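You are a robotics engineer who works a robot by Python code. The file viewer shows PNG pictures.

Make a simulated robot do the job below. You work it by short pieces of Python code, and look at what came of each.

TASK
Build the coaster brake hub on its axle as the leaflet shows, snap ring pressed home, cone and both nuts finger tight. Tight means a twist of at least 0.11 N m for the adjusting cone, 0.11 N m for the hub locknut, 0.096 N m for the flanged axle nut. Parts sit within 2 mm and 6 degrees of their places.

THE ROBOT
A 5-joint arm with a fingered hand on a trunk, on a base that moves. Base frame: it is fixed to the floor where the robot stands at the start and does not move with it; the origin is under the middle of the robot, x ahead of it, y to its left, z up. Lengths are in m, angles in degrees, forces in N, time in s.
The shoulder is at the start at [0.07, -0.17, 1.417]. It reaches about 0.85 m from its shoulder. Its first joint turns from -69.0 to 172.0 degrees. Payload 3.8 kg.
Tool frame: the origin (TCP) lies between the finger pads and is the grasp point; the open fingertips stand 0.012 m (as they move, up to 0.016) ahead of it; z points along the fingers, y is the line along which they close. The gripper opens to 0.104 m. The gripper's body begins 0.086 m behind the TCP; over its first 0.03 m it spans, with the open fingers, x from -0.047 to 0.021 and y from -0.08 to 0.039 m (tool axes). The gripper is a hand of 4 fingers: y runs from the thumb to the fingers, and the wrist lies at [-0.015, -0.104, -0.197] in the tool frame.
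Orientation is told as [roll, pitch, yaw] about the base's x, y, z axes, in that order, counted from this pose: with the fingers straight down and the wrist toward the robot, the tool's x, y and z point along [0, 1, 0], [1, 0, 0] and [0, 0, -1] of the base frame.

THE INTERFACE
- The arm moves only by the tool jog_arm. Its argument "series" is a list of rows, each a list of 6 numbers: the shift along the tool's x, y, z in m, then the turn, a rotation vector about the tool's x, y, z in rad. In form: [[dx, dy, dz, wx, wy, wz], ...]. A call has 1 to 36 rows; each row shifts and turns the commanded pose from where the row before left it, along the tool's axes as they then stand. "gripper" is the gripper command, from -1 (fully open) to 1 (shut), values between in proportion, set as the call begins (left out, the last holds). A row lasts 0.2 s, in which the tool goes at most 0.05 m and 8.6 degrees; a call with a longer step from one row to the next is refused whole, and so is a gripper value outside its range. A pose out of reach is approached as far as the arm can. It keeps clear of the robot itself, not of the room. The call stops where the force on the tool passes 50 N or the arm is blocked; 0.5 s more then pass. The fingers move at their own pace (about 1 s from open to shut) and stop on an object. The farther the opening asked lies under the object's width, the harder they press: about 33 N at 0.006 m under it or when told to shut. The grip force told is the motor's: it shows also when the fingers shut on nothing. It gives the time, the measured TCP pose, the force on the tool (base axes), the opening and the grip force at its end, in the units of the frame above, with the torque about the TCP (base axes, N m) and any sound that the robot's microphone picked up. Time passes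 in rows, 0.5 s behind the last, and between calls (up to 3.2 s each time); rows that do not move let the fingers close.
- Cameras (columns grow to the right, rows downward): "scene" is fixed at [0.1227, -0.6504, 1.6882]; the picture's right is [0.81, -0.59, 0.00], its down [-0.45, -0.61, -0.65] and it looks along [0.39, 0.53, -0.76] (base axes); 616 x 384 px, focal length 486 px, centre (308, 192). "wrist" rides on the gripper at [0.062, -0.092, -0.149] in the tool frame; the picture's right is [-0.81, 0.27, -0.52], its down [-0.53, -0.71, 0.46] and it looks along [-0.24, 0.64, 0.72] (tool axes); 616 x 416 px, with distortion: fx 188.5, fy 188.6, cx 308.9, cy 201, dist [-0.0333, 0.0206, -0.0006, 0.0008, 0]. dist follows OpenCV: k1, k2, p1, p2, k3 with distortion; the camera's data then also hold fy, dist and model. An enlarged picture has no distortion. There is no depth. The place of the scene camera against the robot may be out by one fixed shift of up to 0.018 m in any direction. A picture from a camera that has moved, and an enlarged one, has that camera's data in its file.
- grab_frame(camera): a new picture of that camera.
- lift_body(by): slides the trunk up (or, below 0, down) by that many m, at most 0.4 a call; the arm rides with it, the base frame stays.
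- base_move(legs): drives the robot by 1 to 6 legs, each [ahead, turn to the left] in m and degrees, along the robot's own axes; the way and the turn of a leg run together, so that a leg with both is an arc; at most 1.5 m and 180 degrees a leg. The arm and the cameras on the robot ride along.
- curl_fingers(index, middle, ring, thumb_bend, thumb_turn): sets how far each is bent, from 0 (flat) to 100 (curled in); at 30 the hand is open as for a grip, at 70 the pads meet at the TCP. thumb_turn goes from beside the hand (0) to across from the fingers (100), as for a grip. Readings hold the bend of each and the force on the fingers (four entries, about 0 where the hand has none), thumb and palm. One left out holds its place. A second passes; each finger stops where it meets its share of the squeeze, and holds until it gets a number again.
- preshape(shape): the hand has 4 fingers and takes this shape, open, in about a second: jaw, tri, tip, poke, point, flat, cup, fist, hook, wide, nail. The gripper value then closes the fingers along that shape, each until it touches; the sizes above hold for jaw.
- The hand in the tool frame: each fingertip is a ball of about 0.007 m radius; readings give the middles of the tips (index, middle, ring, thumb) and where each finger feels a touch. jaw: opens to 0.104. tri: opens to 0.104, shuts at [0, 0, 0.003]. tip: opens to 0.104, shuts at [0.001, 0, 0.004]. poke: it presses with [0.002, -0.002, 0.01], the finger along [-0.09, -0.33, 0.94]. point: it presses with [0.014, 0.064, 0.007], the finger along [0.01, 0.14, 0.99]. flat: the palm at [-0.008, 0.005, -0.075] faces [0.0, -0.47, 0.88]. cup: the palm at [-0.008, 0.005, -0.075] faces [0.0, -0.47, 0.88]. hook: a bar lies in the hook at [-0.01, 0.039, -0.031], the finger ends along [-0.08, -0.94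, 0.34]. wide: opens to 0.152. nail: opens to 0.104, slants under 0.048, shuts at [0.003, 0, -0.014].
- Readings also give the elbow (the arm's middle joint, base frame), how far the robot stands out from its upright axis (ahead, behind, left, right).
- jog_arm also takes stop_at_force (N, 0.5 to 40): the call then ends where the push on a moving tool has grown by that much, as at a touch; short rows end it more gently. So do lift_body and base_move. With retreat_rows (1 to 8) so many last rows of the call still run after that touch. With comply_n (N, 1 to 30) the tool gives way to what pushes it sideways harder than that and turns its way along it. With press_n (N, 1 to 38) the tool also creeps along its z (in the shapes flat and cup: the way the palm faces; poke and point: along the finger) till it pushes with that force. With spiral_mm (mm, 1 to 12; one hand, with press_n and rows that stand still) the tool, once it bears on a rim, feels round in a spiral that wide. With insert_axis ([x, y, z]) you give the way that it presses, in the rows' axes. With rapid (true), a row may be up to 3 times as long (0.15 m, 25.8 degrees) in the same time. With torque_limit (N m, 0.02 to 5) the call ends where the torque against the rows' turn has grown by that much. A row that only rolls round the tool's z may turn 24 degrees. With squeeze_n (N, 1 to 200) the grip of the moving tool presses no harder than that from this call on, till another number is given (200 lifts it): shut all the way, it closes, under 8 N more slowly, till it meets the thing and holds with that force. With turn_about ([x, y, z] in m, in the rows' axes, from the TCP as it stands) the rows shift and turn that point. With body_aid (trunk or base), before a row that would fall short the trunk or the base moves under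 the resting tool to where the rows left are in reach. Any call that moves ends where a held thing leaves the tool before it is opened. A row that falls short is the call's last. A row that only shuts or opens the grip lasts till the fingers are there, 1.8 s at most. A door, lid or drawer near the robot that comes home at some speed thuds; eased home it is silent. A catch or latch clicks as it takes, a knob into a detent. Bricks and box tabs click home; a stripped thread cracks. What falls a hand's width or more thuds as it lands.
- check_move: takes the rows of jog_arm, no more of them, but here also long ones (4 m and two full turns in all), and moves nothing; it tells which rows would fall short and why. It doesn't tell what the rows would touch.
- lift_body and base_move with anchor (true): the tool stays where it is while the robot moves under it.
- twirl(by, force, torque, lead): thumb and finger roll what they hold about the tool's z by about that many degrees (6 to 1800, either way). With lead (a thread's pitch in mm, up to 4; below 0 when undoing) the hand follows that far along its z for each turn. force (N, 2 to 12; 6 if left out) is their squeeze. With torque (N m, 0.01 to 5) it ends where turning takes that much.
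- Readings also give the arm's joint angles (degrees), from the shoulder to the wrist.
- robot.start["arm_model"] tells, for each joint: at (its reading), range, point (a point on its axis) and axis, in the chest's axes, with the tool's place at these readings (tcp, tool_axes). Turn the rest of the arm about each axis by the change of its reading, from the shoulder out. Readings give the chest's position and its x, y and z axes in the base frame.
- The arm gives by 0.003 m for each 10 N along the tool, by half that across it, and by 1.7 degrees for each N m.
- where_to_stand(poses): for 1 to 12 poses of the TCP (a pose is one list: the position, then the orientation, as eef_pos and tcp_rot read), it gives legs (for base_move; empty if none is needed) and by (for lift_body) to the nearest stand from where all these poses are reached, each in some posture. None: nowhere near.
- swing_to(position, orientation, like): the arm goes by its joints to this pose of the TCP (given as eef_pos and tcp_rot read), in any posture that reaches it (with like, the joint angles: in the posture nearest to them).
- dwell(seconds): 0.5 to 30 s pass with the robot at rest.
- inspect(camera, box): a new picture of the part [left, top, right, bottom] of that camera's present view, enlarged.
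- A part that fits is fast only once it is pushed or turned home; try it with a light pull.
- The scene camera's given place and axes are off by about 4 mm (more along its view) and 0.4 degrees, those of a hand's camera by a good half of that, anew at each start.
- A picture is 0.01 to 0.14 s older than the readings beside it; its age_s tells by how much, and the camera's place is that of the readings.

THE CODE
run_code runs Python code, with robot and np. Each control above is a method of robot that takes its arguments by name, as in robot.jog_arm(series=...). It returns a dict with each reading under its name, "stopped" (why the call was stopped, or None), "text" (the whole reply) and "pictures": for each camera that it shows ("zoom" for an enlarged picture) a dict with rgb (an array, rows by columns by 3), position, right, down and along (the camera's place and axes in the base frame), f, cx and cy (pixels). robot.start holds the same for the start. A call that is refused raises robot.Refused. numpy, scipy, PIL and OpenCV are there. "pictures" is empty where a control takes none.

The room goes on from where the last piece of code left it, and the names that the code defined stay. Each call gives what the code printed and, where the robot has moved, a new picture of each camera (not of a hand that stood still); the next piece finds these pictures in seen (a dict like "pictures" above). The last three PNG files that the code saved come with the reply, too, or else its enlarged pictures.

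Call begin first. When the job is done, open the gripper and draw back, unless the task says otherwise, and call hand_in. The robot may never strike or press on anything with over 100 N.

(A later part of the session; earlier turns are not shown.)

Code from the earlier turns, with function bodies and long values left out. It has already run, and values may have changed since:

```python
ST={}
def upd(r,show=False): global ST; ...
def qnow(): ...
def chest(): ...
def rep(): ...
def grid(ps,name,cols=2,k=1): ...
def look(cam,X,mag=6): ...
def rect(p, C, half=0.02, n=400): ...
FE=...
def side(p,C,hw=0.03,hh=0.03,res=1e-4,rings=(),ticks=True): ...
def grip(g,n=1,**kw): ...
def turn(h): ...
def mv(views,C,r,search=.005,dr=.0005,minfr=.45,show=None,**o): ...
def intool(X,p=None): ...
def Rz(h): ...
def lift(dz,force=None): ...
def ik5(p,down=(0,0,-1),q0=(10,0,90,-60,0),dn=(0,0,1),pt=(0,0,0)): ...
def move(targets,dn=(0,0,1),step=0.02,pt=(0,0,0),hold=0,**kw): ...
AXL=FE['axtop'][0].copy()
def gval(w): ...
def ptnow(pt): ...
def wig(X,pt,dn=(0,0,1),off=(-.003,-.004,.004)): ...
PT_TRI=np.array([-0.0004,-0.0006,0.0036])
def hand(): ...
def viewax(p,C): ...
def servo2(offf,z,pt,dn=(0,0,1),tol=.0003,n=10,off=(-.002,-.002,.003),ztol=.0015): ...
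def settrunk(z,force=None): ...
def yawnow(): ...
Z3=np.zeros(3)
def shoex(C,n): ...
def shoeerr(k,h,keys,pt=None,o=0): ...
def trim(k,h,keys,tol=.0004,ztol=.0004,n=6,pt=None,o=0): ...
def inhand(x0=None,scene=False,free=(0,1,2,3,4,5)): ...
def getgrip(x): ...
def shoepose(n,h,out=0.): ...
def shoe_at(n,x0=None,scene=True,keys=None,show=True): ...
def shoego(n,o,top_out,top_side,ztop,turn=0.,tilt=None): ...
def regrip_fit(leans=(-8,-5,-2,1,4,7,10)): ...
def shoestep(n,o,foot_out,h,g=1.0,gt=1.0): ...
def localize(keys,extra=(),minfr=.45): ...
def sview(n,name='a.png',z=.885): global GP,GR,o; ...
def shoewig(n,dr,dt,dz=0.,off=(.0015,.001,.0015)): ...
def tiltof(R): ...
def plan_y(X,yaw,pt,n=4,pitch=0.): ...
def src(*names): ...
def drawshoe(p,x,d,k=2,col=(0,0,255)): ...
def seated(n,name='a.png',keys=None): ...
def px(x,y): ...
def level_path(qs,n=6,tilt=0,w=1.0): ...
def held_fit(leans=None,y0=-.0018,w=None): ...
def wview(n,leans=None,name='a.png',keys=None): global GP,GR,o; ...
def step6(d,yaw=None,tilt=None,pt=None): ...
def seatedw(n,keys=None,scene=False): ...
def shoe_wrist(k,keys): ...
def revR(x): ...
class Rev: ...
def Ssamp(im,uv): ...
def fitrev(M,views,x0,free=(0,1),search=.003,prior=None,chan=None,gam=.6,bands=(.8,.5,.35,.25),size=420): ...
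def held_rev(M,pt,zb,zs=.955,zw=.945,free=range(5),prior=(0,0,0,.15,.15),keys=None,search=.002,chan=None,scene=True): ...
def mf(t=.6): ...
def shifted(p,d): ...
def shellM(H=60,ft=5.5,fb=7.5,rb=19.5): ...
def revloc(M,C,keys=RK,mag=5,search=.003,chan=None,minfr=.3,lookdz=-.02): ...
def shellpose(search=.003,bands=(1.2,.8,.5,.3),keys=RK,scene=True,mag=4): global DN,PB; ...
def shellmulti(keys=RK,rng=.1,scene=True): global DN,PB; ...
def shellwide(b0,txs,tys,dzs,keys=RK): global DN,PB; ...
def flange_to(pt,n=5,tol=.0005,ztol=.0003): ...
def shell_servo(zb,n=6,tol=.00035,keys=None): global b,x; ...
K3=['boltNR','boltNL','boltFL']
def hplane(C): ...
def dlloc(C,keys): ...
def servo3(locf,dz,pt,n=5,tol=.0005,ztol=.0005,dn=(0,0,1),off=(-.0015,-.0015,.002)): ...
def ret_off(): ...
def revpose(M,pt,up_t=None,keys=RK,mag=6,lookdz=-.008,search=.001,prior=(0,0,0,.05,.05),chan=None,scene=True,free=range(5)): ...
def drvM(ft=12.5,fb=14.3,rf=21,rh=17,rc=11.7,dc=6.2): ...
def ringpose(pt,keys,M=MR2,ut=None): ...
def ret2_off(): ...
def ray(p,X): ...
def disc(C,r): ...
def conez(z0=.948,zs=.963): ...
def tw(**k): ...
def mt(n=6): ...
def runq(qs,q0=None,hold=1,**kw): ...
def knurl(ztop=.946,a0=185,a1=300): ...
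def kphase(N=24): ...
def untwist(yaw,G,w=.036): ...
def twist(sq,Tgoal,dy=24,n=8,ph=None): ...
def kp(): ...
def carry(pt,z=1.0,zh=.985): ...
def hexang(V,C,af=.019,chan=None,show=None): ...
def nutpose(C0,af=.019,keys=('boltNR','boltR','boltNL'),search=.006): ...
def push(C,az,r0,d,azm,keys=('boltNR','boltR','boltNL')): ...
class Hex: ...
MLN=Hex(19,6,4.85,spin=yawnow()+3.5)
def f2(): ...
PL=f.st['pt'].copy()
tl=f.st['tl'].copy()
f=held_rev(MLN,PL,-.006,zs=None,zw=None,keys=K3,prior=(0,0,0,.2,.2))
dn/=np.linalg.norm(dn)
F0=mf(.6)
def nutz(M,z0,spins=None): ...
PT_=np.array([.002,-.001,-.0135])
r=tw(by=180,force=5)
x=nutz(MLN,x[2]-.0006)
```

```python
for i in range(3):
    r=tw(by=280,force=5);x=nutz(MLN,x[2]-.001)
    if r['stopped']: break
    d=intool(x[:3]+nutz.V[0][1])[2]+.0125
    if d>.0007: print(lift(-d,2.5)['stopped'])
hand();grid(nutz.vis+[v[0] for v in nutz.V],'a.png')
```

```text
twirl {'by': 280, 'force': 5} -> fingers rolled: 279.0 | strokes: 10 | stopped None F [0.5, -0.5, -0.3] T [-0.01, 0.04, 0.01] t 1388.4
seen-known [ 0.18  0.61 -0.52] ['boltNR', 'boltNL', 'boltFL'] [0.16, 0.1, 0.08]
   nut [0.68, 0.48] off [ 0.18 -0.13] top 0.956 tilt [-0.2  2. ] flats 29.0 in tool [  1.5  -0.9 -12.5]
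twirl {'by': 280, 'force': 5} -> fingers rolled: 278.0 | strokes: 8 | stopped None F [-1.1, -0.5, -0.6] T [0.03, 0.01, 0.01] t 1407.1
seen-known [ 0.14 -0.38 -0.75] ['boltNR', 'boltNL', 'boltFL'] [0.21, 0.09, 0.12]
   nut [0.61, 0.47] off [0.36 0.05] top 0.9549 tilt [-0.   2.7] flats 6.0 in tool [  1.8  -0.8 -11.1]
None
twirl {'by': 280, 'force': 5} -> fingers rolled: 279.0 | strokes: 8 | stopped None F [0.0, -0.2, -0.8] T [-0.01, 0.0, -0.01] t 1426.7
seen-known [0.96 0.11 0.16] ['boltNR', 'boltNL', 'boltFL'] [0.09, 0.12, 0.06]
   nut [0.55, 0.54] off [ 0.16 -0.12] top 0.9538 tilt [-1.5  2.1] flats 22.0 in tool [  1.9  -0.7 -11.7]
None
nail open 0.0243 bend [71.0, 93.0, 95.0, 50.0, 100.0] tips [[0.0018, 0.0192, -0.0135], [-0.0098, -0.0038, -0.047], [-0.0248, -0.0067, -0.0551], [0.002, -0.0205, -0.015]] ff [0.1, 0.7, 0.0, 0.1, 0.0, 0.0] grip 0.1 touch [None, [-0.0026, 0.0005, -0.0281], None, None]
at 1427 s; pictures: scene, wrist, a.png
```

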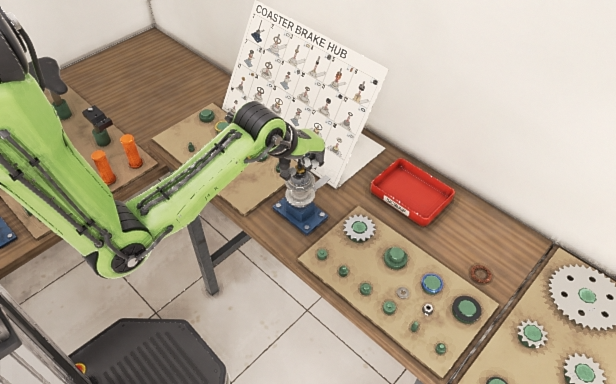

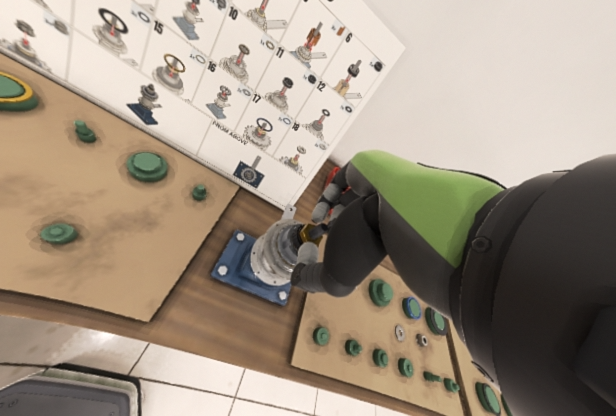

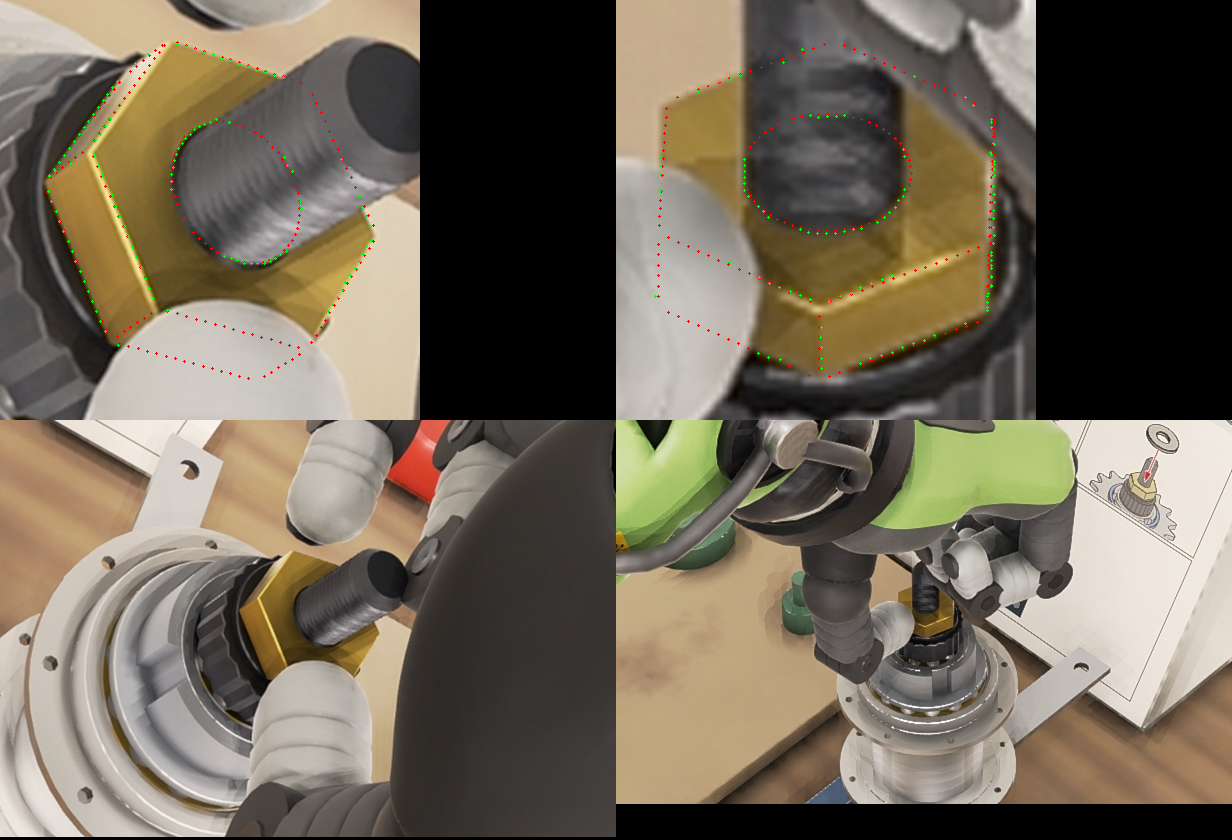

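```python
for i in range(6):
    s0=MLN.spin;r=tw(by=40,force=6);x=nutz(MLN,x[2]);d=(s0-MLN.spin+5)%60-5;print('turned',d)
    if r['stopped'] or d<8: break
hand();grid(nutz.vis+[v[0] for v in nutz.V],'a.png')
```

```text
twirl {'by': 40, 'force': 6} -> fingers rolled: 37.0 | strokes: 2 | stopped None F [0.5, 0.0, -0.5] T [-0.02, 0.03, -0.02] t 1434.6
seen-known [ 0.34  0.2  -0.32] ['boltNR', 'boltNL', 'boltFL'] [0.06, 0.05, 0.02]
   nut [0.62, 0.42] off [ 0.28 -0.03] top 0.9539 tilt [-0.   2.1] flats 12.0 in tool [  2.3  -1.  -12.6]
turned 10.0
twirl {'by': 40, 'force': 6} -> fingers rolled: 32.0 | strokes: 2 | stopped: it turns too hard, or the strokes slip, at about 0.12 N m | stopped it turns too hard, or the strokes slip, at about 0.12 N m F [0.4, -1.7, 1.3] T [0.08, -0.02, -0.02] t 1442.2
seen-known [ 0.25  0.34 -0.31] ['boltNR', 'boltNL', 'boltFL'] [0.13, 0.08, 0.08]
   nut [0.58, 0.43] off [ 0.29 -0.05] top 0.9539 tilt [-0.   2.2] flats 2.0 in tool [  1.5  -1.  -11.9]
turned 10.0
nail open 0.0219 bend [71.0, 95.0, 97.0, 50.0, 100.0] tips [[0.0073, 0.0191, -0.0129], [-0.0093, -0.004, -0.05], [-0.0248, -0.006, -0.0583], [-0.0007, -0.0179, -0.0155]] ff [0.0, 2.0, 0.1, 0.0, 0.0, 0.1] grip 0.1 touch [None, [-0.0046, 0.0007, -0.0275], None, None]
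at 1442 s; pictures: scene, wrist, a.png
```

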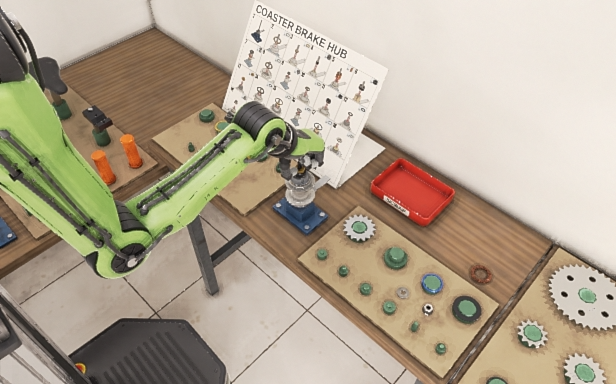

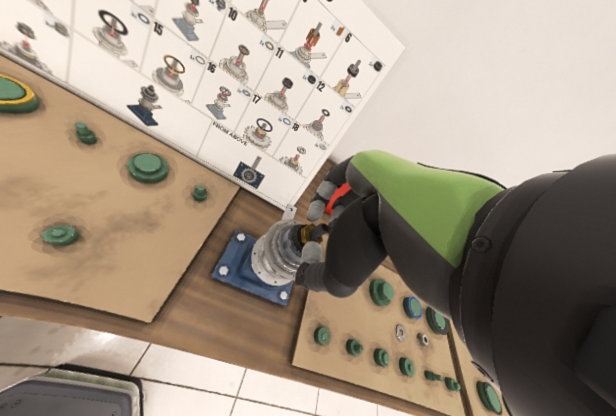

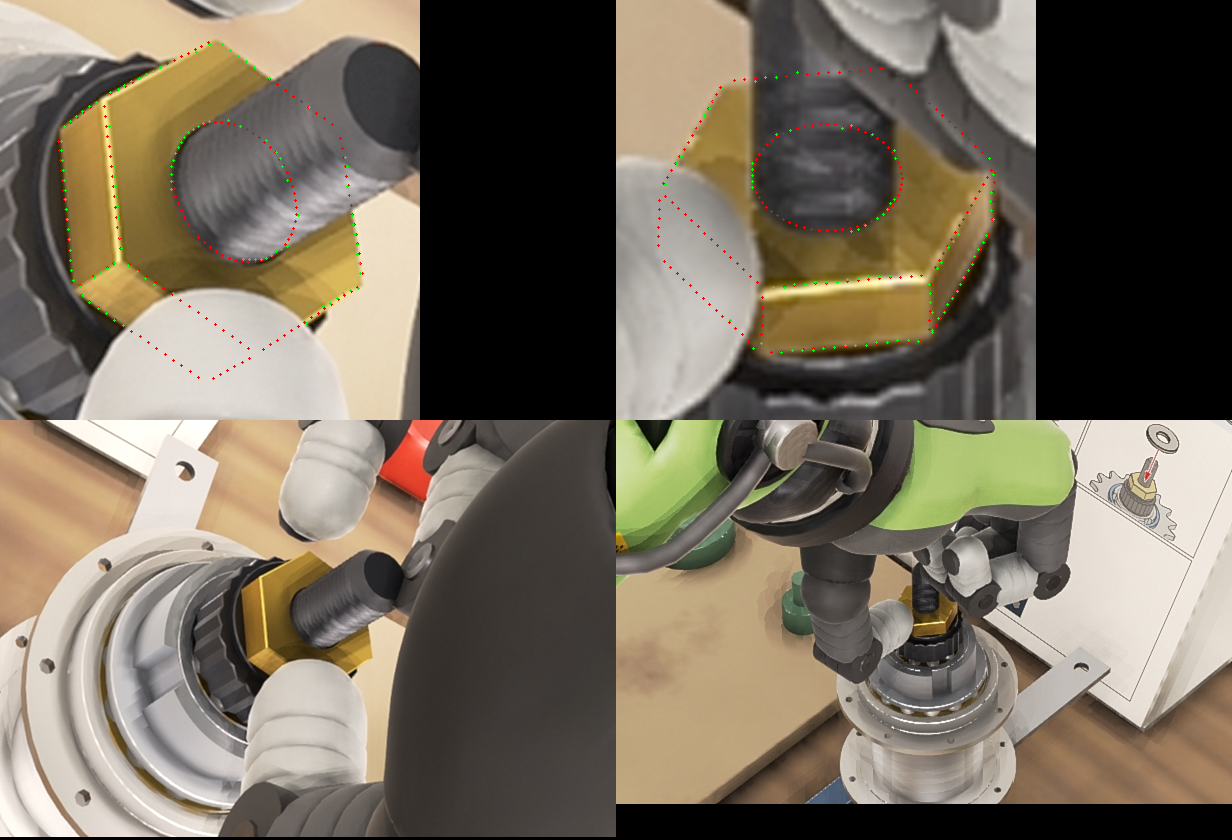

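```python
def flats(M,ztop):
    C=np.r_[AXL[0]+.0002,AXL[1]-.0001,ztop];s=look('scene',C);dl=localize.last
    return hexang([(s,Z3)],C,M.af)[0]
def twistn(M,ztop,pt,sq,Tgoal,dy=24,n=8):
    r=grip(1,4,squeeze_n=sq);hand();T0,F0=mt(4);print('T',T0.round(3),'F',F0.round(2),'flats',flats(M,ztop))
    X0=ptnow(pt);y0=yawnow();q_=qnow();qs=plan_y(X0,y0-dy,pt,n=n);Tm=0
    for i,q in enumerate(qs):
        r=runq([q],q0=q_,hold=1);q_=q;T,F=mt(4 if Tm<.08 else 7);Tm=max(Tm,T[2])
        print(i,'yaw',round(yawnow(),1),'T',T.round(3),'F',F.round(2),'flats',flats(M,ztop),'tips',np.round(np.array(ST['fingertips'])[[0,3]]*1e3,1).tolist(),ST['finger forces'],ST['grip_force'])
        if T[2]>Tgoal or np.linalg.norm(F)>10 or r['stopped'] or T[2]<Tm-.06: break
    return Tm
grip(gval(.028),2)
PV=np.array([.0022,-.001,-.010]);X=np.r_[AXL[:2],.9539-.002]+localize(K3)
runq(plan_y(X,3.5,PV,n=2));x=nutz(MLN,.9539);hand()
Tm=twistn(MLN,.9539,PV,14,.155,dy=20,n=8)
```

```text
seen-known [ 1.45  0.34 -1.12] ['boltNR', 'boltNL', 'boltFL'] [0.14, 0.18, 0.07]
  end q [  3.6   0.3 101.3 -67.8   4.6] tilt 2.5
seen-known [ 1.47 -0.09 -1.17] ['boltNR', 'boltNL', 'boltFL'] [0.12, 0.1, 0.07]
   nut [0.62, 0.53] off [ 0.08 -0.06] top 0.9537 tilt [-1.7  1.3] flats 1.0 in tool [  1.5  -1.2 -12.6]
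nail open 0.029 bend [71.0, 93.0, 95.0, 50.0, 100.0] tips [[0.0021, 0.0226, -0.0148], [-0.0085, -0.0035, -0.0472], [-0.0247, -0.007, -0.0562], [0.001, -0.0222, -0.0145]] ff [0.0, 0.4, 0.0, 0.0, 0.0, 0.1] grip 0.1 touch [None, [-0.0036, 0.001, -0.029], None, None]
nail open 0.0132 bend [73.0, 99.0, 100.0, 50.0, 100.0] tips [[0.0046, 0.0138, -0.0129], [-0.0075, -0.0037, -0.0571], [-0.0248, -0.0044, -0.0649], [0.0028, -0.0159, -0.0149]] ff [13.2, 0.0, 0.0, 0.0, 13.0, 0.1] grip 13.9 touch [[-0.0002, 0.0091, -0.0078], None, None, [0.0001, -0.0105, -0.0084]]
T [ 0.008  0.018 -0.01 ] F [ 0.29 -2.47  2.32] flats 2.5
  end q [  0.2   1.6 102.6 -62.3  30.3] tilt 17.7
0 yaw 1.0 T [0.03  0.03  0.015] F [ 1.78 -3.    2.71] flats 2.5 tips [[4.6, 13.8, -12.9], [1.7, -15.5, -14.8]] [14.1, 0.0, 0.1, 0.0, 12.4, 0.0] 14.0
1 yaw -1.4 T [-0.005  0.023  0.012] F [ 0.86 -2.17  2.81] flats 46.5 tips [[4.6, 13.8, -12.9], [1.7, -15.5, -14.8]] [13.9, 0.0, 0.1, 0.0, 13.3, 0.0] 13.9
2 yaw -3.7 T [0.04  0.032 0.032] F [ 2.04 -5.21  4.3 ] flats 59.5 tips [[4.6, 12.9, -12.7], [1.7, -15.5, -14.8]] [14.3, 0.0, 0.1, 0.0, 12.9, 0.0] 13.6
3 yaw -6.2 T [0.045 0.02  0.105] F [ 1.66 -6.61  4.12] flats 1.0 tips [[4.6, 12.9, -12.7], [3.6, -16.3, -14.9]] [14.6, 0.1, 0.0, 0.0, 14.5, 0.0] 14.4
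4 yaw -8.8 T [0.061 0.013 0.134] F [ 0.24 -6.38  4.43] flats 5.0 tips [[4.6, 12.9, -12.7], [3.6, -16.3, -14.9]] [14.6, 0.1, 0.0, 0.0, 15.8, 0.1] 13.8
5 yaw -11.4 T [0.041 0.024 0.144] F [ 1.59 -3.28  3.9 ] flats 40.5 tips [[4.6, 12.9, -12.7], [3.6, -16.3, -14.9]] [15.6, 0.0, 0.0, 0.1, 15.5, 0.1] 14.0
6 yaw -14.0 T [0.039 0.05  0.157] F [ 2.1  -3.65  4.41] flats 59.0 tips [[4.6, 12.9, -12.7], [3.5, -16.0, -13.8]] [16.4, 0.0, 0.1, 0.0, 15.8, 0.2] 14.1
at 1471 s; pictures: scene, wrist, 3656_zoom.png, 3665_zoom.png, 3674_zoom.png
```

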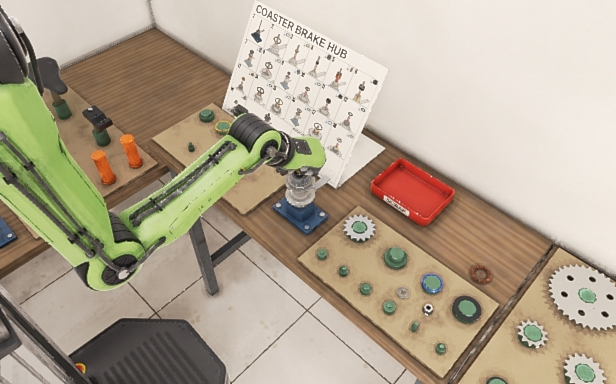

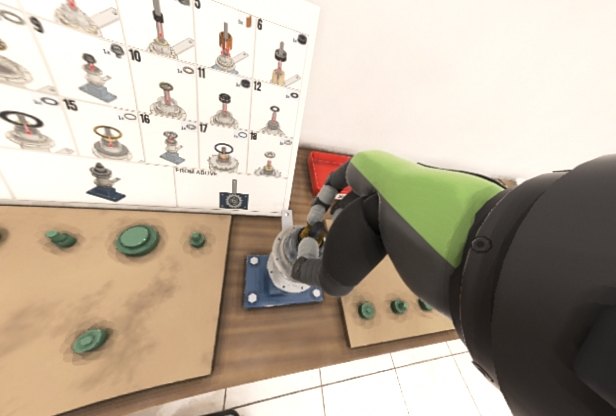

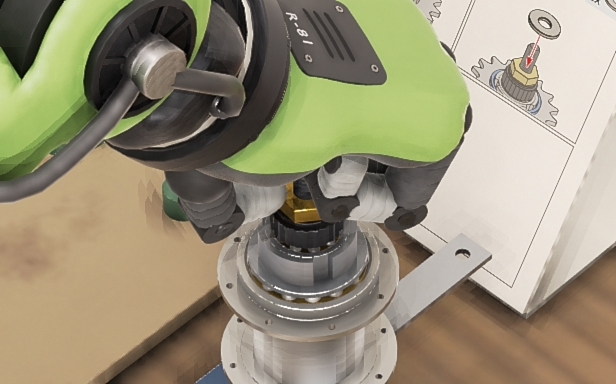

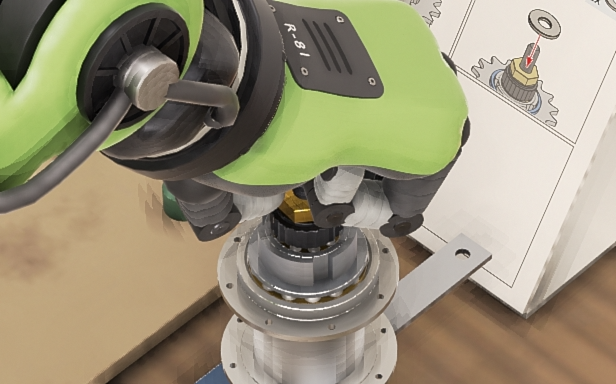

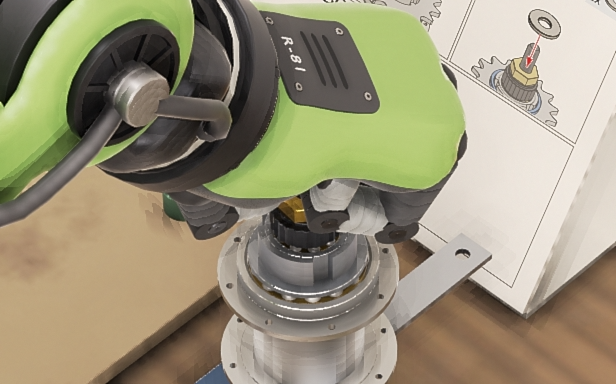

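```python
grip(gval(.028),2)
X=np.r_[AXL[:2],.9539-.001]+localize(K3)
runq(plan_y(X,0,PV,n=4));x=nutz(MLN,.9539);hand();grid(nutz.vis,'a.png')
```

```text
seen-known [ 1.91  0.52 -1.11] ['boltNL', 'boltFL'] [0.02, 0.03]
  end q [  3.2   0.6 101.8 -67.7   9. ] tilt 4.9
seen-known [ 1.97  0.47 -1.62] ['boltNR', 'boltNL', 'boltFL'] [0.11, 0.07, 0.05]
   nut [0.65, 0.53] off [ 0.1  -0.03] top 0.9539 tilt [-1.2 -0.1] flats 2.0 in tool [  3.8  -0.7 -13.2]
nail open 0.0283 bend [71.0, 93.0, 95.0, 50.0, 100.0] tips [[0.0023, 0.0209, -0.0135], [-0.0082, -0.0046, -0.0467], [-0.0253, -0.0067, -0.0558], [0.0024, -0.0223, -0.0145]] ff [0.1, 0.1, 0.1, 0.1, 0.1, 0.0] grip 0.1 touch None
at 1474 s; pictures: scene, wrist, a.png
```

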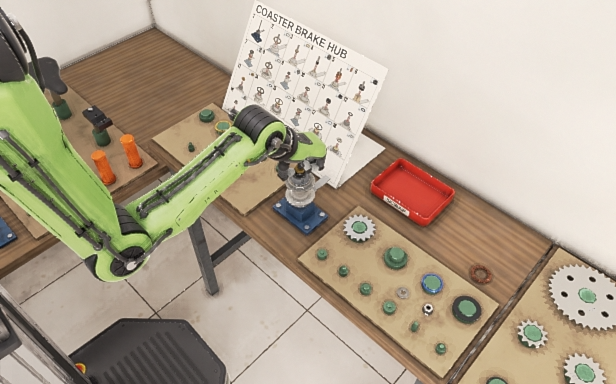

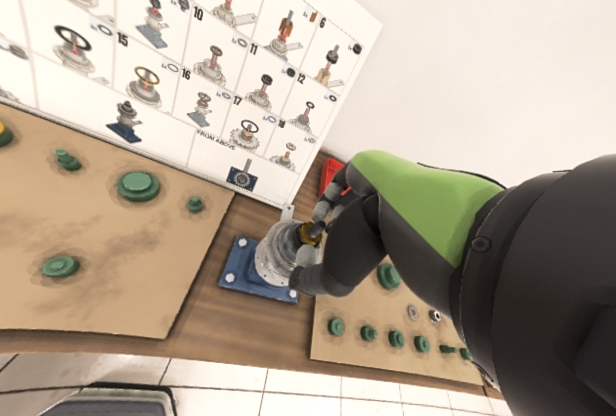

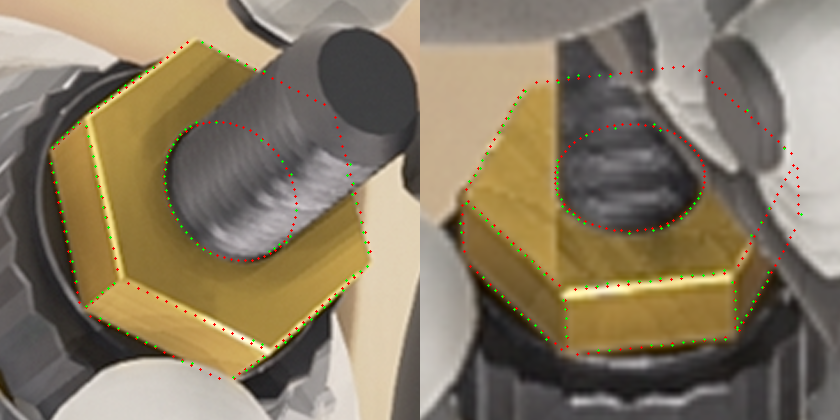

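```python
X=np.r_[AXL[:2],.9539-.0012]
for i in range(3):
    dl=localize(K3);e=X+dl-ptnow(PV);print((e*1e3).round(1))
    if np.abs(e).max()<.0006: break
    T_=ptnow(PV)+e*.8;runq(plan_y(T_+[-.001,-.001,.002],1,PV,n=1),hold=0);runq(plan_y(T_,1,PV,n=1))
x=nutz(MLN,.9539)
Tm=twistn(MLN,.9539,PV,16,.16,dy=20,n=8)
grip(gval(.028),2);X=ptnow(PV);runq(plan_y(X+[0,0,.003],5,PV,n=4));x=nutz(MLN,.9539);grid(nutz.vis,'a.png')
```

```text
seen-known [ 1.98  0.46 -1.69] ['boltNR', 'boltNL', 'boltFL'] [0.11, 0.07, 0.04]
[0.3 1.4 2.1]
  end q [  3.2   0.6 102.1 -68.1   7.8] tilt 4.0
  end q [  3.3   0.5 101.5 -67.6   7.8] tilt 4.1
seen-known [ 2.55  0.72 -1.3 ] ['boltNR', 'boltNL', 'boltFL'] [0.11, 0.09, 0.03]
[0.6 0.4 0.5]
seen-known [ 2.55  0.72 -1.3 ] ['boltNR', 'boltNL', 'boltFL'] [0.11, 0.1, 0.03]
   nut [0.65, 0.63] off [ 0.01 -0.12] top 0.9539 tilt [-2.1  1. ] flats 1.5 in tool [  2.6  -0.4 -11.7]
nail open 0.014 bend [73.0, 98.0, 100.0, 50.0, 100.0] tips [[0.0038, 0.0141, -0.0129], [-0.0077, -0.0032, -0.0547], [-0.0249, -0.006, -0.0623], [0.0028, -0.015, -0.0145]] ff [9.4, 0.0, 0.0, 0.0, 7.2, 0.1] grip 13.3 touch [[0.0001, 0.009, -0.0081], None, None, [0.0002, -0.0101, -0.0092]]
T [ 0.005 -0.002  0.018] F [ 2.36 -1.14  1.89] flats 3.5
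  end q [ -0.6   1.7 103.  -61.2  33.3] tilt 19.7
0 yaw -1.3 T [ 0.018 -0.015  0.048] F [ 0.83 -1.53  3.24] flats 44.0 tips [[2.1, 14.0, -12.9], [2.2, -14.9, -15.3]] [16.8, 0.1, 0.1, 0.0, 16.0, 0.0] 15.5
1 yaw -3.5 T [ 0.022 -0.003  0.092] F [ 1.24 -2.52  3.39] flats 58.5 tips [[2.1, 14.0, -12.9], [1.1, -14.6, -15.3]] [17.0, 0.0, 0.1, 0.0, 16.5, 0.0] 17.0
2 yaw -5.9 T [ 0.001 -0.029  0.161] F [ 1.92 -2.3   3.31] flats 57.5 tips [[3.0, 14.4, -13.0], [2.9, -15.7, -15.0]] [15.4, 0.1, 0.0, 0.0, 13.7, 0.0] 15.5
  end q [  3.8   0.2 102.1 -68.8   2.8] tilt 1.5
seen-known [ 0.46  0.36 -0.51] ['boltNR', 'boltNL', 'boltFL'] [0.06, 0.1, 0.05]
   nut [0.57, 0.58] off [ 0.02 -0.26] top 0.9539 tilt [-0.6  1.6] flats 0.5 in tool [ 1.8 -1.7 -8.2]
at 1491 s; pictures: scene, wrist, a.png
```

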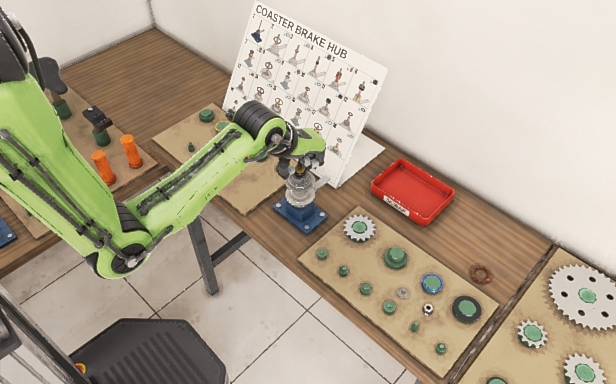

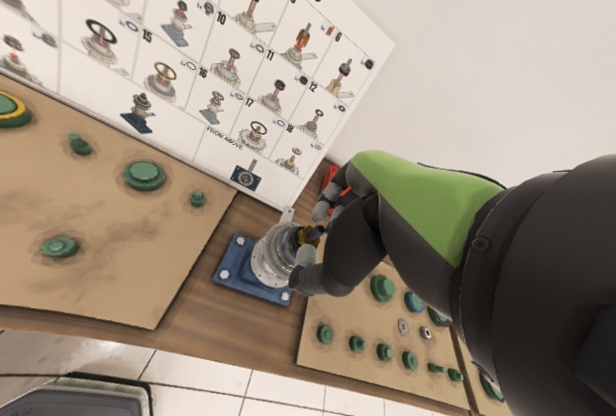

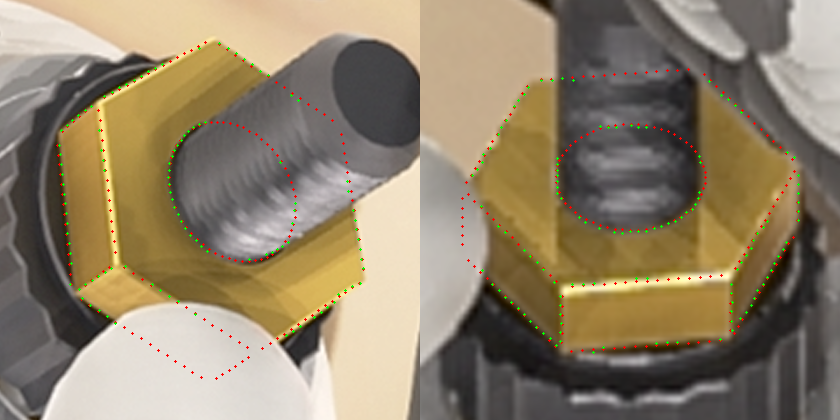

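```python
r=lift(.06);upd(robot.preshape(shape='tri'));grip(gval(.066),2,squeeze_n=6);hand()
move([np.r_[AXL[:2],1.01]],pt=PT_TRI);rep()
DC=np.array([.634,-.482,.824]);h=hplane(DC);print(h)
for zt in (1.38,1.32,1.26,1.2):
    c=np.array([0,0,zt]);p=Rz(h).T@(DC-c);q,e=ik5(p,pt=PT_TRI);p2=Rz(h).T@(DC+[0,0,.08]-c);print(zt,q.round(1),round(e,4),ik5(p2,pt=PT_TRI)[0].round(1))
```

```text
tri open 0.0675 bend [44.0, 44.0, 95.0, 44.0, 99.0] tips [[0.0094, 0.041, 0.0033], [-0.0092, 0.0397, 0.0044], [-0.0255, -0.0074, -0.0554], [0.0, -0.041, 0.0019]] ff [0.1, 0.0, 0.0, 0.1, 0.0, 0.0] grip 0.1 touch None
t 1494.9 tcp [ 0.5219 -0.0901  1.0143] [-0.   0.4  7.5] eef [ 0.5221 -0.0897  1.0136] q [  4.4  -0.2 104.1 -71.9  -0.3] F [0.3, 0.0, -0.4] open 0.0675 grip 0.0 
-25.91133742218873
1.38 [ 52.4   0.2  11.  -18.6   1.1] 0.3445 [ 59.2   0.2  11.  -28.2   0.9]
1.32 [ 57.4   0.2  11.  -25.6   1. ] 0.2092 [ 64.8   0.2  11.  -36.4   0.5]
1.26 [ 62.9   0.2  11.  -33.6   0.6] 0.1019 [ 70.6   0.1  11.  -44.5   0.1]
1.2 [ 68.7   0.1  11.  -41.8   0.3] 0.0229 [ 66.1   0.1  33.  -62.1   0.1]
at 1495 s; pictures: scene, wrist
```

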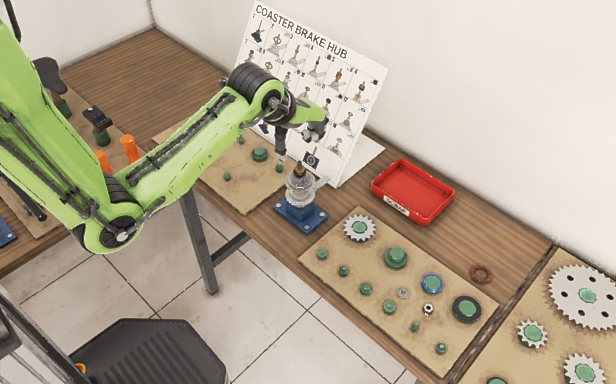

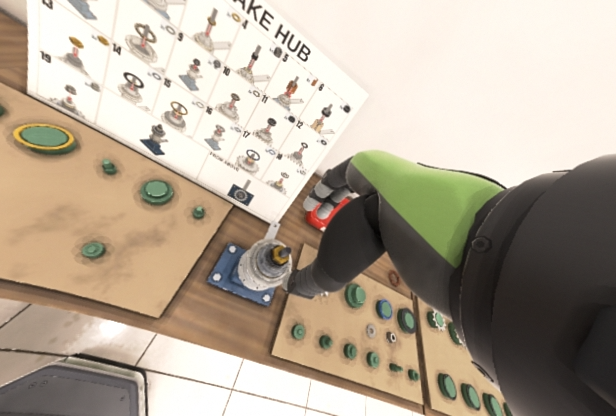

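```python
turn(-25.9);r=upd(robot.base_move(legs=[[.14,0]]));print(r['stopped'],r['robot x, y, heading'],chest()[0],r['stands out'])
move([np.r_[DC[:2]+[-.03,.015],1.0]],pt=PT_TRI);settrunk(1.38,5);move([np.r_[DC[:2]+[-.03,.015],.90]],pt=PT_TRI,hold=1);rep()
dl=localize(['swasher','fnut'])
w=look('wrist',DC,5);s=look('scene',DC,6)
grid([side(shifted(w,dl),DC,.035,.035,1.2e-4),side(s,DC,.035,.035,1.2e-4),rect(shifted(w,dl),DC,.04,583),rect(s,DC,.04,583)],'a.png')
```

```text
chest [-0.     -0.0024  1.4867] heading -25.71 [0.0002, -0.0028, -25.4]
None [0.1226, -0.0656, -25.7] [ 0.1191 -0.0606  1.4866] [0.575, 0.272, 0.309, 0.309]
t 1508.1 tcp [ 0.6037 -0.4665  0.9028] [  0.2   0.1 -26.2] eef [ 0.6039 -0.4654  0.9024] q [ 21.2   0.1  79.9 -64.2   0.5] F [-0.4, -0.8, -0.6] open 0.0675 grip 0.1 
seen-known [ 0.56  0.53 -0.64] ['swasher', 'fnut'] [0.07, 0.07]
at 1508 s; pictures: scene, wrist, a.png
```

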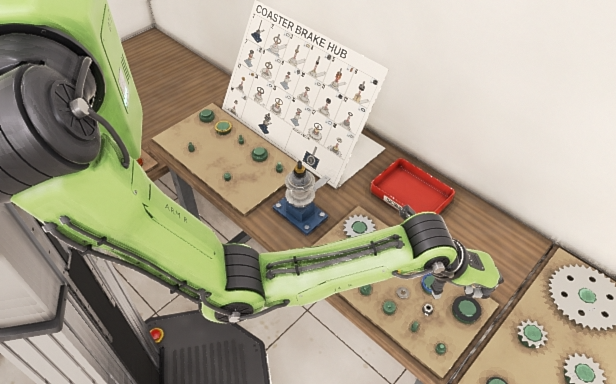

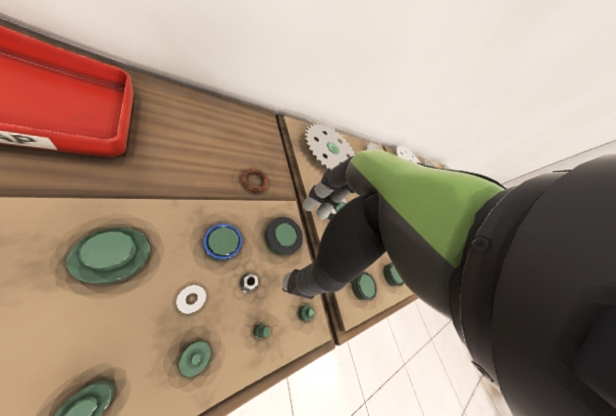

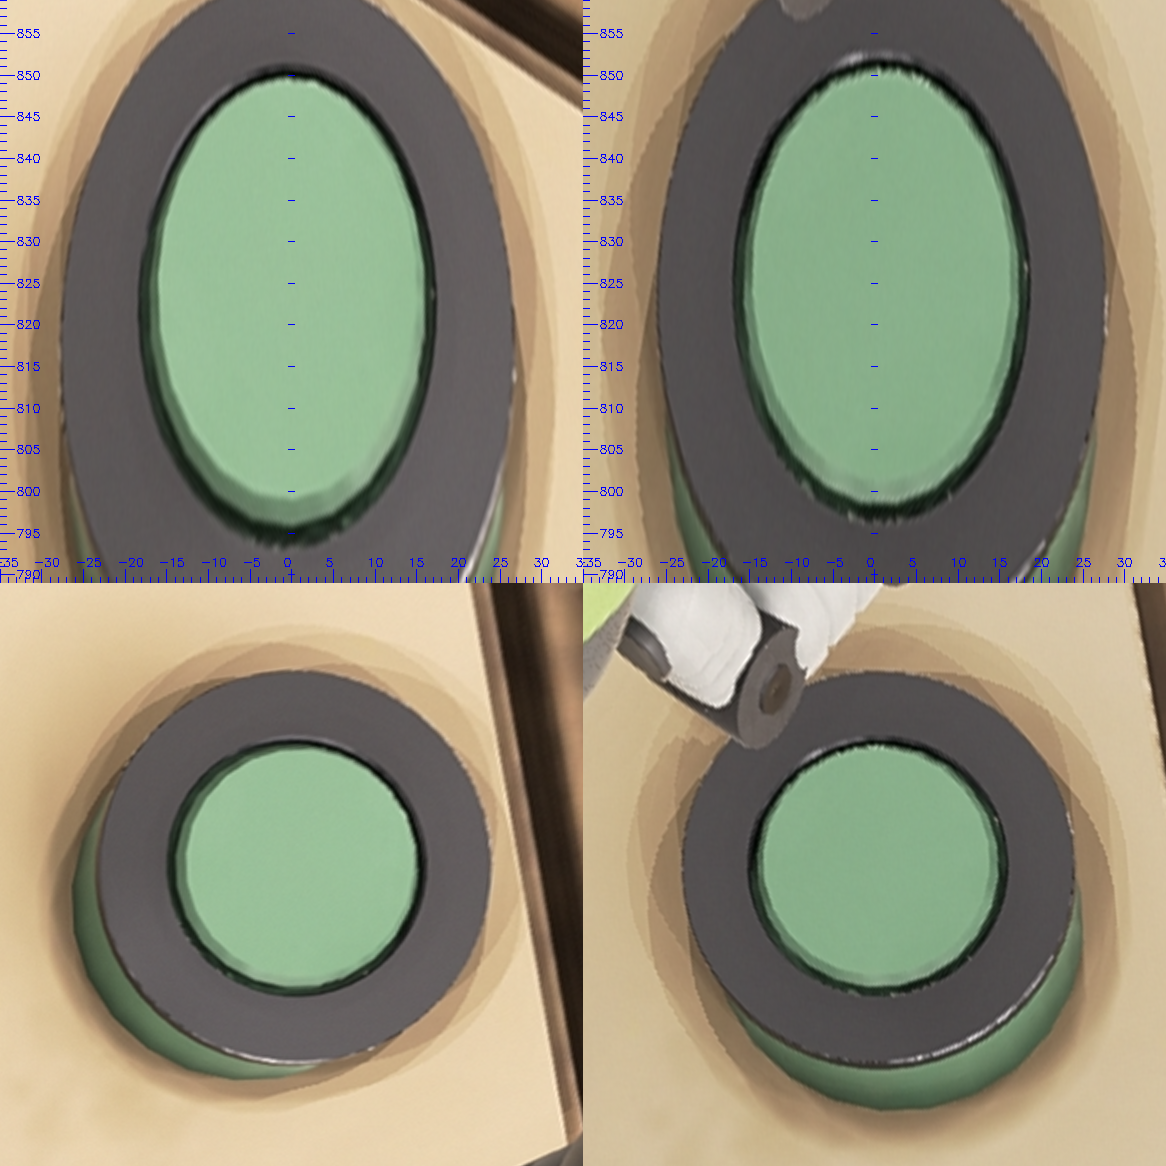

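```python
V=[(w,dl),(s,Z3)]
for r0,pol in ((.0268,1),(.0176,-1),(.0158,-1)):
    print(r0,mv([shifted(w,dl),s],DC+[.001,-.0007,0],r0,search=.002,dr=.0005,minfr=.3,pol=pol if r0!=.0176 else 0))
for th in (1.0,1.5,2.0,2.5):
    M=Rev([(17.6,0),(26.8,0),(26.8,-th),(17.6,-th)],use=[0,1,2],sil=[])
    x=fitrev(M,V,np.r_[.635,-.4827,.8222+th*1e-3,0,0],free=(0,1,2),search=.001);print(th,fitrev.fr,x[:3].round(4))
e_=viewax(s,DC);P1=x[:3]-.0268*e_[0];e2=viewax(w,DC);P2=x[:3]-.0268*e2[0]
grid([side(s,P1-[0,0,.003],.012,.008,4e-5),side(shifted(w,dl),P2-[0,0,.003],.012,.008,4e-5),side(s,x[:3]+.0268*e_[1]-[0,0,.005],.012,.008,4e-5),side(shifted(w,dl),x[:3]-.0268*e2[1]-[0,0,.005],.012,.008,4e-5)],'a.png')
```

```text
0.0268 (array([ 0.635 , -0.4825,  0.8232]), 0.027295177818267756, array([0.06, 0.06]), [np.float64(0.81), np.float64(0.72)])
0.0176 (array([ 0.6351, -0.4818,  0.824 ]), 0.01718070232063825, array([0.28, 0.28]), [np.float64(0.7), np.float64(0.6)])
0.0158 (array([ 0.635 , -0.4825,  0.8243]), 0.016517176744470084, array([0.02, 0.02]), [np.float64(0.92), np.float64(0.94)])
1.0 [0.51, 0.45] [ 0.635  -0.4827  0.8239]
1.5 [0.62, 0.47] [ 0.6348 -0.4825  0.8241]
2.0 [0.64, 0.55] [ 0.6349 -0.4825  0.8242]
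2.5 [0.55, 0.42] [ 0.6349 -0.4824  0.8244]
at 1508 s; pictures: a.png
```

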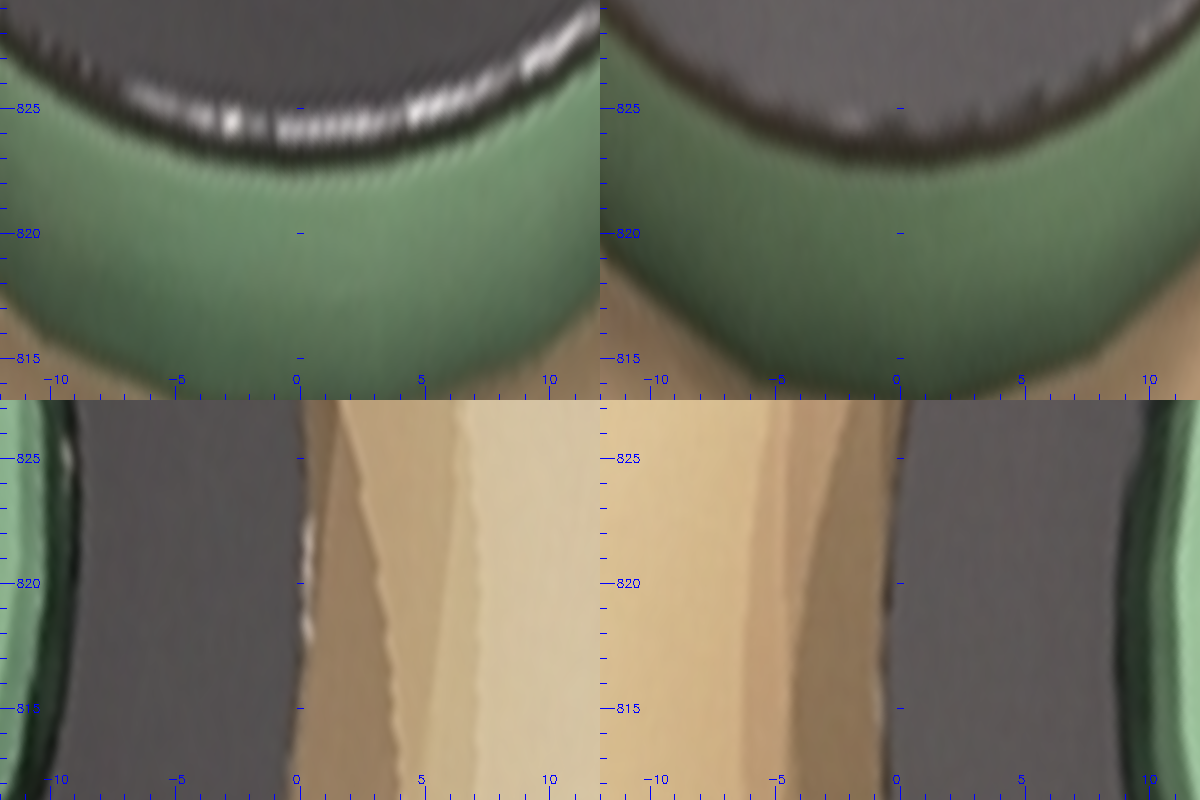

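```python
MDC=Rev([(17.5,.8),(27,.8),(27,-.8),(17.5,-.8)],use=[0,1,2,3],sil=[])
DC=np.array([.635,-.4825,.8231])
C,r0,e,info=mv([shifted(look('wrist',[.606,-.315,.836]),dl),look('scene',[.606,-.315,.836])],[.606,-.315,.836],.0135,search=.004,dr=.001,minfr=.3,pol=-1,chan=(0,1,0));print('shell boss',C,r0,e,info)
FE['dustboss']=(np.array([.635,-.4825,.8243]),.0165,{'pol':-1})
KD=['swasher','fnut','dustboss']
PT3=np.array([-.0003,-.0003,.0032])
wig(DC+dl+[0,0,.02],PT3)
e=servo3(dlloc(DC,KD),.018,PT3,n=3,tol=.0006,ztol=.001)
r=lift(-.018+e[2],3);print(r['stopped'])
e=servo3(dlloc(DC,KD),0,PT3,n=5,tol=.0006,ztol=.0003,off=(-.0015,-.001,.002));hand()
grid([look('wrist',DC,3),look('scene',DC,6)],'a.png')
```

```text
shell boss [ 0.6095 -0.3084  0.8209] 0.014613656116987844 [2.11 2.11] [np.float64(0.44), np.float64(0.43)]
seen-known [ 0.85  0.86 -0.44] ['swasher', 'fnut', 'dustboss'] [0.07, 0.07, 0.04]
   err [-0.81  0.12 -2.25]
seen-known [ 1.48 -0.13  0.44] ['swasher', 'fnut', 'dustboss'] [0.07, 0.04, 0.11]
   err [0.5  0.28 0.5 ]
None
seen-known [-0.32  1.98 -0.62] ['swasher', 'fnut', 'dustboss'] [0.07, 0.05, 0.09]
   err [ 0.24  0.4  -0.41]
seen-known [-0.13  2.4  -0.93] ['swasher', 'fnut', 'dustboss'] [0.05, 0.08, 0.03]
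   err [-0.33 -0.22 -1.14]
seen-known [ 0.2   2.29 -0.53] ['swasher', 'fnut', 'dustboss'] [0.03, 0.02, 0.02]
   err [-0.42 -0.16  0.13]
tri open 0.0675 bend [44.0, 45.0, 95.0, 44.0, 99.0] tips [[0.0097, 0.0402, 0.0039], [-0.0092, 0.0397, 0.0044], [-0.0255, -0.0074, -0.0554], [0.0, -0.041, 0.0019]] ff [0.0, 0.0, 0.0, 0.1, 0.0, 0.1] grip 0.1 touch None
at 1514 s; pictures: scene, wrist, a.png
```

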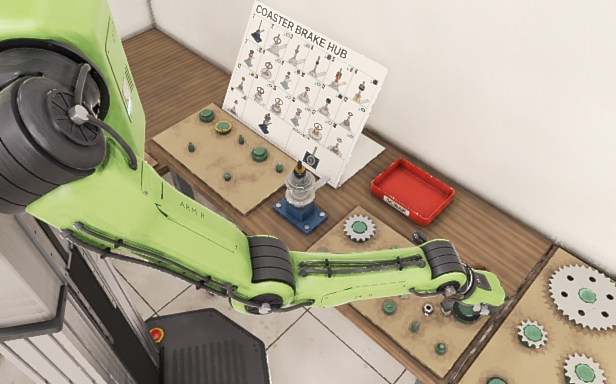

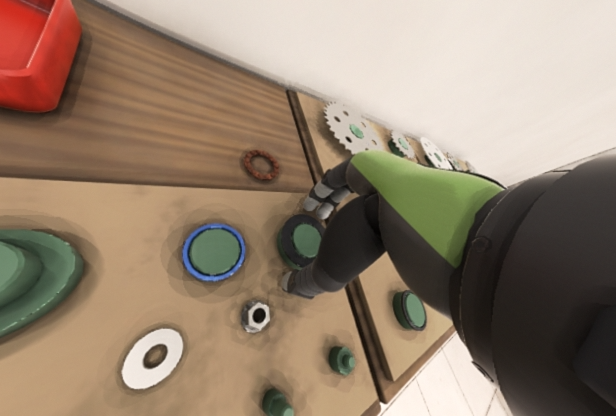

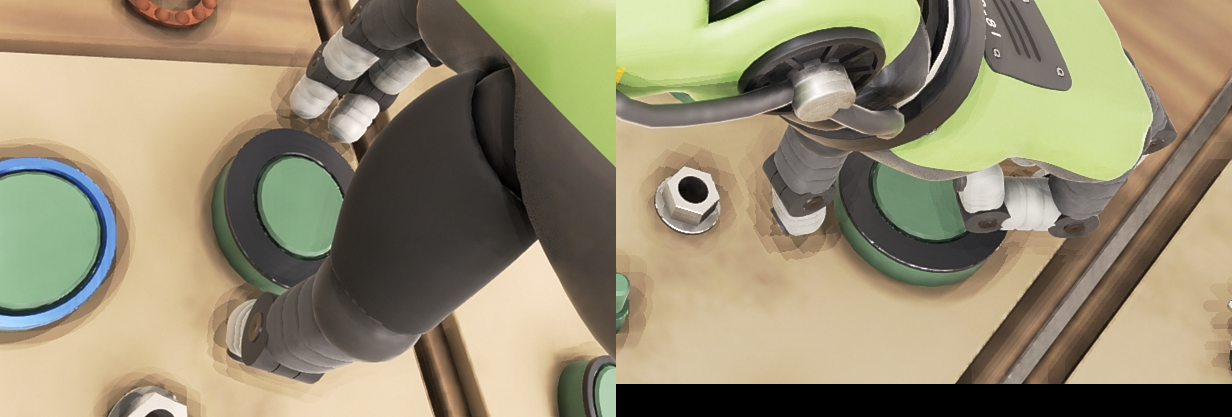

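```python
r=grip(1,3,squeeze_n=3);hand()
KD2=['swasher','fnut']
def rp(M,pt,ut,keys,chan=None): return revpose(M,pt,ut,keys=keys,lookdz=0,mag=4,search=.001,chan=chan,prior=(0,0,0,.1,.1))
x,pt_,ut=rp(MDC,PT3,None,KD2)
for i in range(4):
    r=lift(.0025);hand();x,pt_,ut=rp(MDC,pt_,ut,KD2);print(r['stopped'])
    if r['stopped'] or pt_[2]>.0058: break
grid(fitrev.vis,'a.png')
```

```text
tri open 0.0485 bend [52.0, 52.0, 98.0, 51.0, 100.0] tips [[0.0085, 0.0299, 0.0035], [-0.0087, 0.031, 0.0035], [-0.0254, -0.0057, -0.06], [0.0002, -0.0327, 0.0024]] ff [1.8, 1.8, 0.0, 0.0, 2.4, 0.0] grip 2.9 touch [[0.0068, 0.0254, 0.0054], [-0.0081, 0.0263, 0.0039], None, [-0.0003, -0.0268, 0.0027]]
seen-known [ 0.59  2.37 -0.02] ['swasher', 'fnut'] [0.02, 0.02]
   fit [0.4, 0.28] at [ 0.6335 -0.4822  0.8237] tilt [0.4 0.1] in tool [-0.9 -2.4  2.2] up [-0.3  0.5]
tri open 0.0479 bend [52.0, 51.0, 98.0, 51.0, 100.0] tips [[0.0092, 0.0297, 0.0038], [-0.0087, 0.031, 0.0035], [-0.0254, -0.0057, -0.06], [0.0002, -0.0327, 0.0024]] ff [1.8, 2.4, 0.0, 0.0, 2.0, 0.0] grip 3.4 touch [[0.0069, 0.025, 0.0036], [-0.0081, 0.0256, 0.0045], None, [-0.0001, -0.0273, 0.0034]]
seen-known [ 0.32  0.65 -0.24] ['swasher', 'fnut'] [0.02, 0.01]
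   fit [0.45, 0.33] at [ 0.6335 -0.482   0.8249] tilt [0.1 0.9] in tool [-0.7 -2.1  2.5] up [0.3 0.9]
None
tri open 0.0479 bend [53.0, 52.0, 98.0, 51.0, 100.0] tips [[0.009, 0.0292, 0.0044], [-0.0087, 0.031, 0.0035], [-0.0254, -0.0057, -0.06], [0.0002, -0.034, 0.0036]] ff [1.2, 1.6, 0.0, 0.0, 2.9, 0.0] grip 3.0 touch [[0.0071, 0.0241, 0.0047], [-0.0081, 0.0246, 0.0035], None, [0.0, -0.0276, 0.0032]]
seen-known [0.25 1.37 0.35] ['swasher', 'fnut'] [0.04, 0.04]
   fit [0.42, 0.28] at [ 0.633  -0.482   0.8281] tilt [-1.3  0.9] in tool [-1.  -2.4  2.8] up [1.5 0.5]
None
tri open 0.0479 bend [53.0, 52.0, 98.0, 51.0, 100.0] tips [[0.009, 0.0292, 0.0044], [-0.0087, 0.031, 0.0035], [-0.0254, -0.0057, -0.06], [0.0002, -0.034, 0.0036]] ff [1.4, 1.5, 0.1, 0.0, 2.9, 0.1] grip 3.0 touch [[0.0069, 0.0235, 0.004], [-0.0075, 0.0247, 0.0038], None, [0.0, -0.0268, 0.0034]]
seen-known [ 0.94  1.6  -0.48] ['swasher', 'fnut'] [0.03, 0.02]
   fit [0.35, 0.34] at [ 0.6327 -0.4821  0.831 ] tilt [-0.8  1.9] in tool [-1.  -2.5  2.2] up [1.6 1.6]
None
tri open 0.0479 bend [53.0, 52.0, 98.0, 51.0, 100.0] tips [[0.009, 0.0292, 0.0044], [-0.0087, 0.031, 0.0035], [-0.0254, -0.0057, -0.06], [0.0002, -0.034, 0.0036]] ff [1.3, 1.6, 0.0, 0.0, 2.9, 0.0] grip 3.0 touch [[0.0074, 0.0248, 0.0043], [-0.0083, 0.0253, 0.0042], None, [0.0, -0.027, 0.0029]]
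seen-known [ 0.56  2.03 -0.78] ['swasher', 'fnut'] [0.02, 0.02]
   fit [0.36, 0.35] at [ 0.6327 -0.4823  0.8333] tilt [-0.5  2. ] in tool [-1.  -2.5  2. ] up [1.4 1.7]
None
at 1518 s; pictures: scene, wrist, a.png
```

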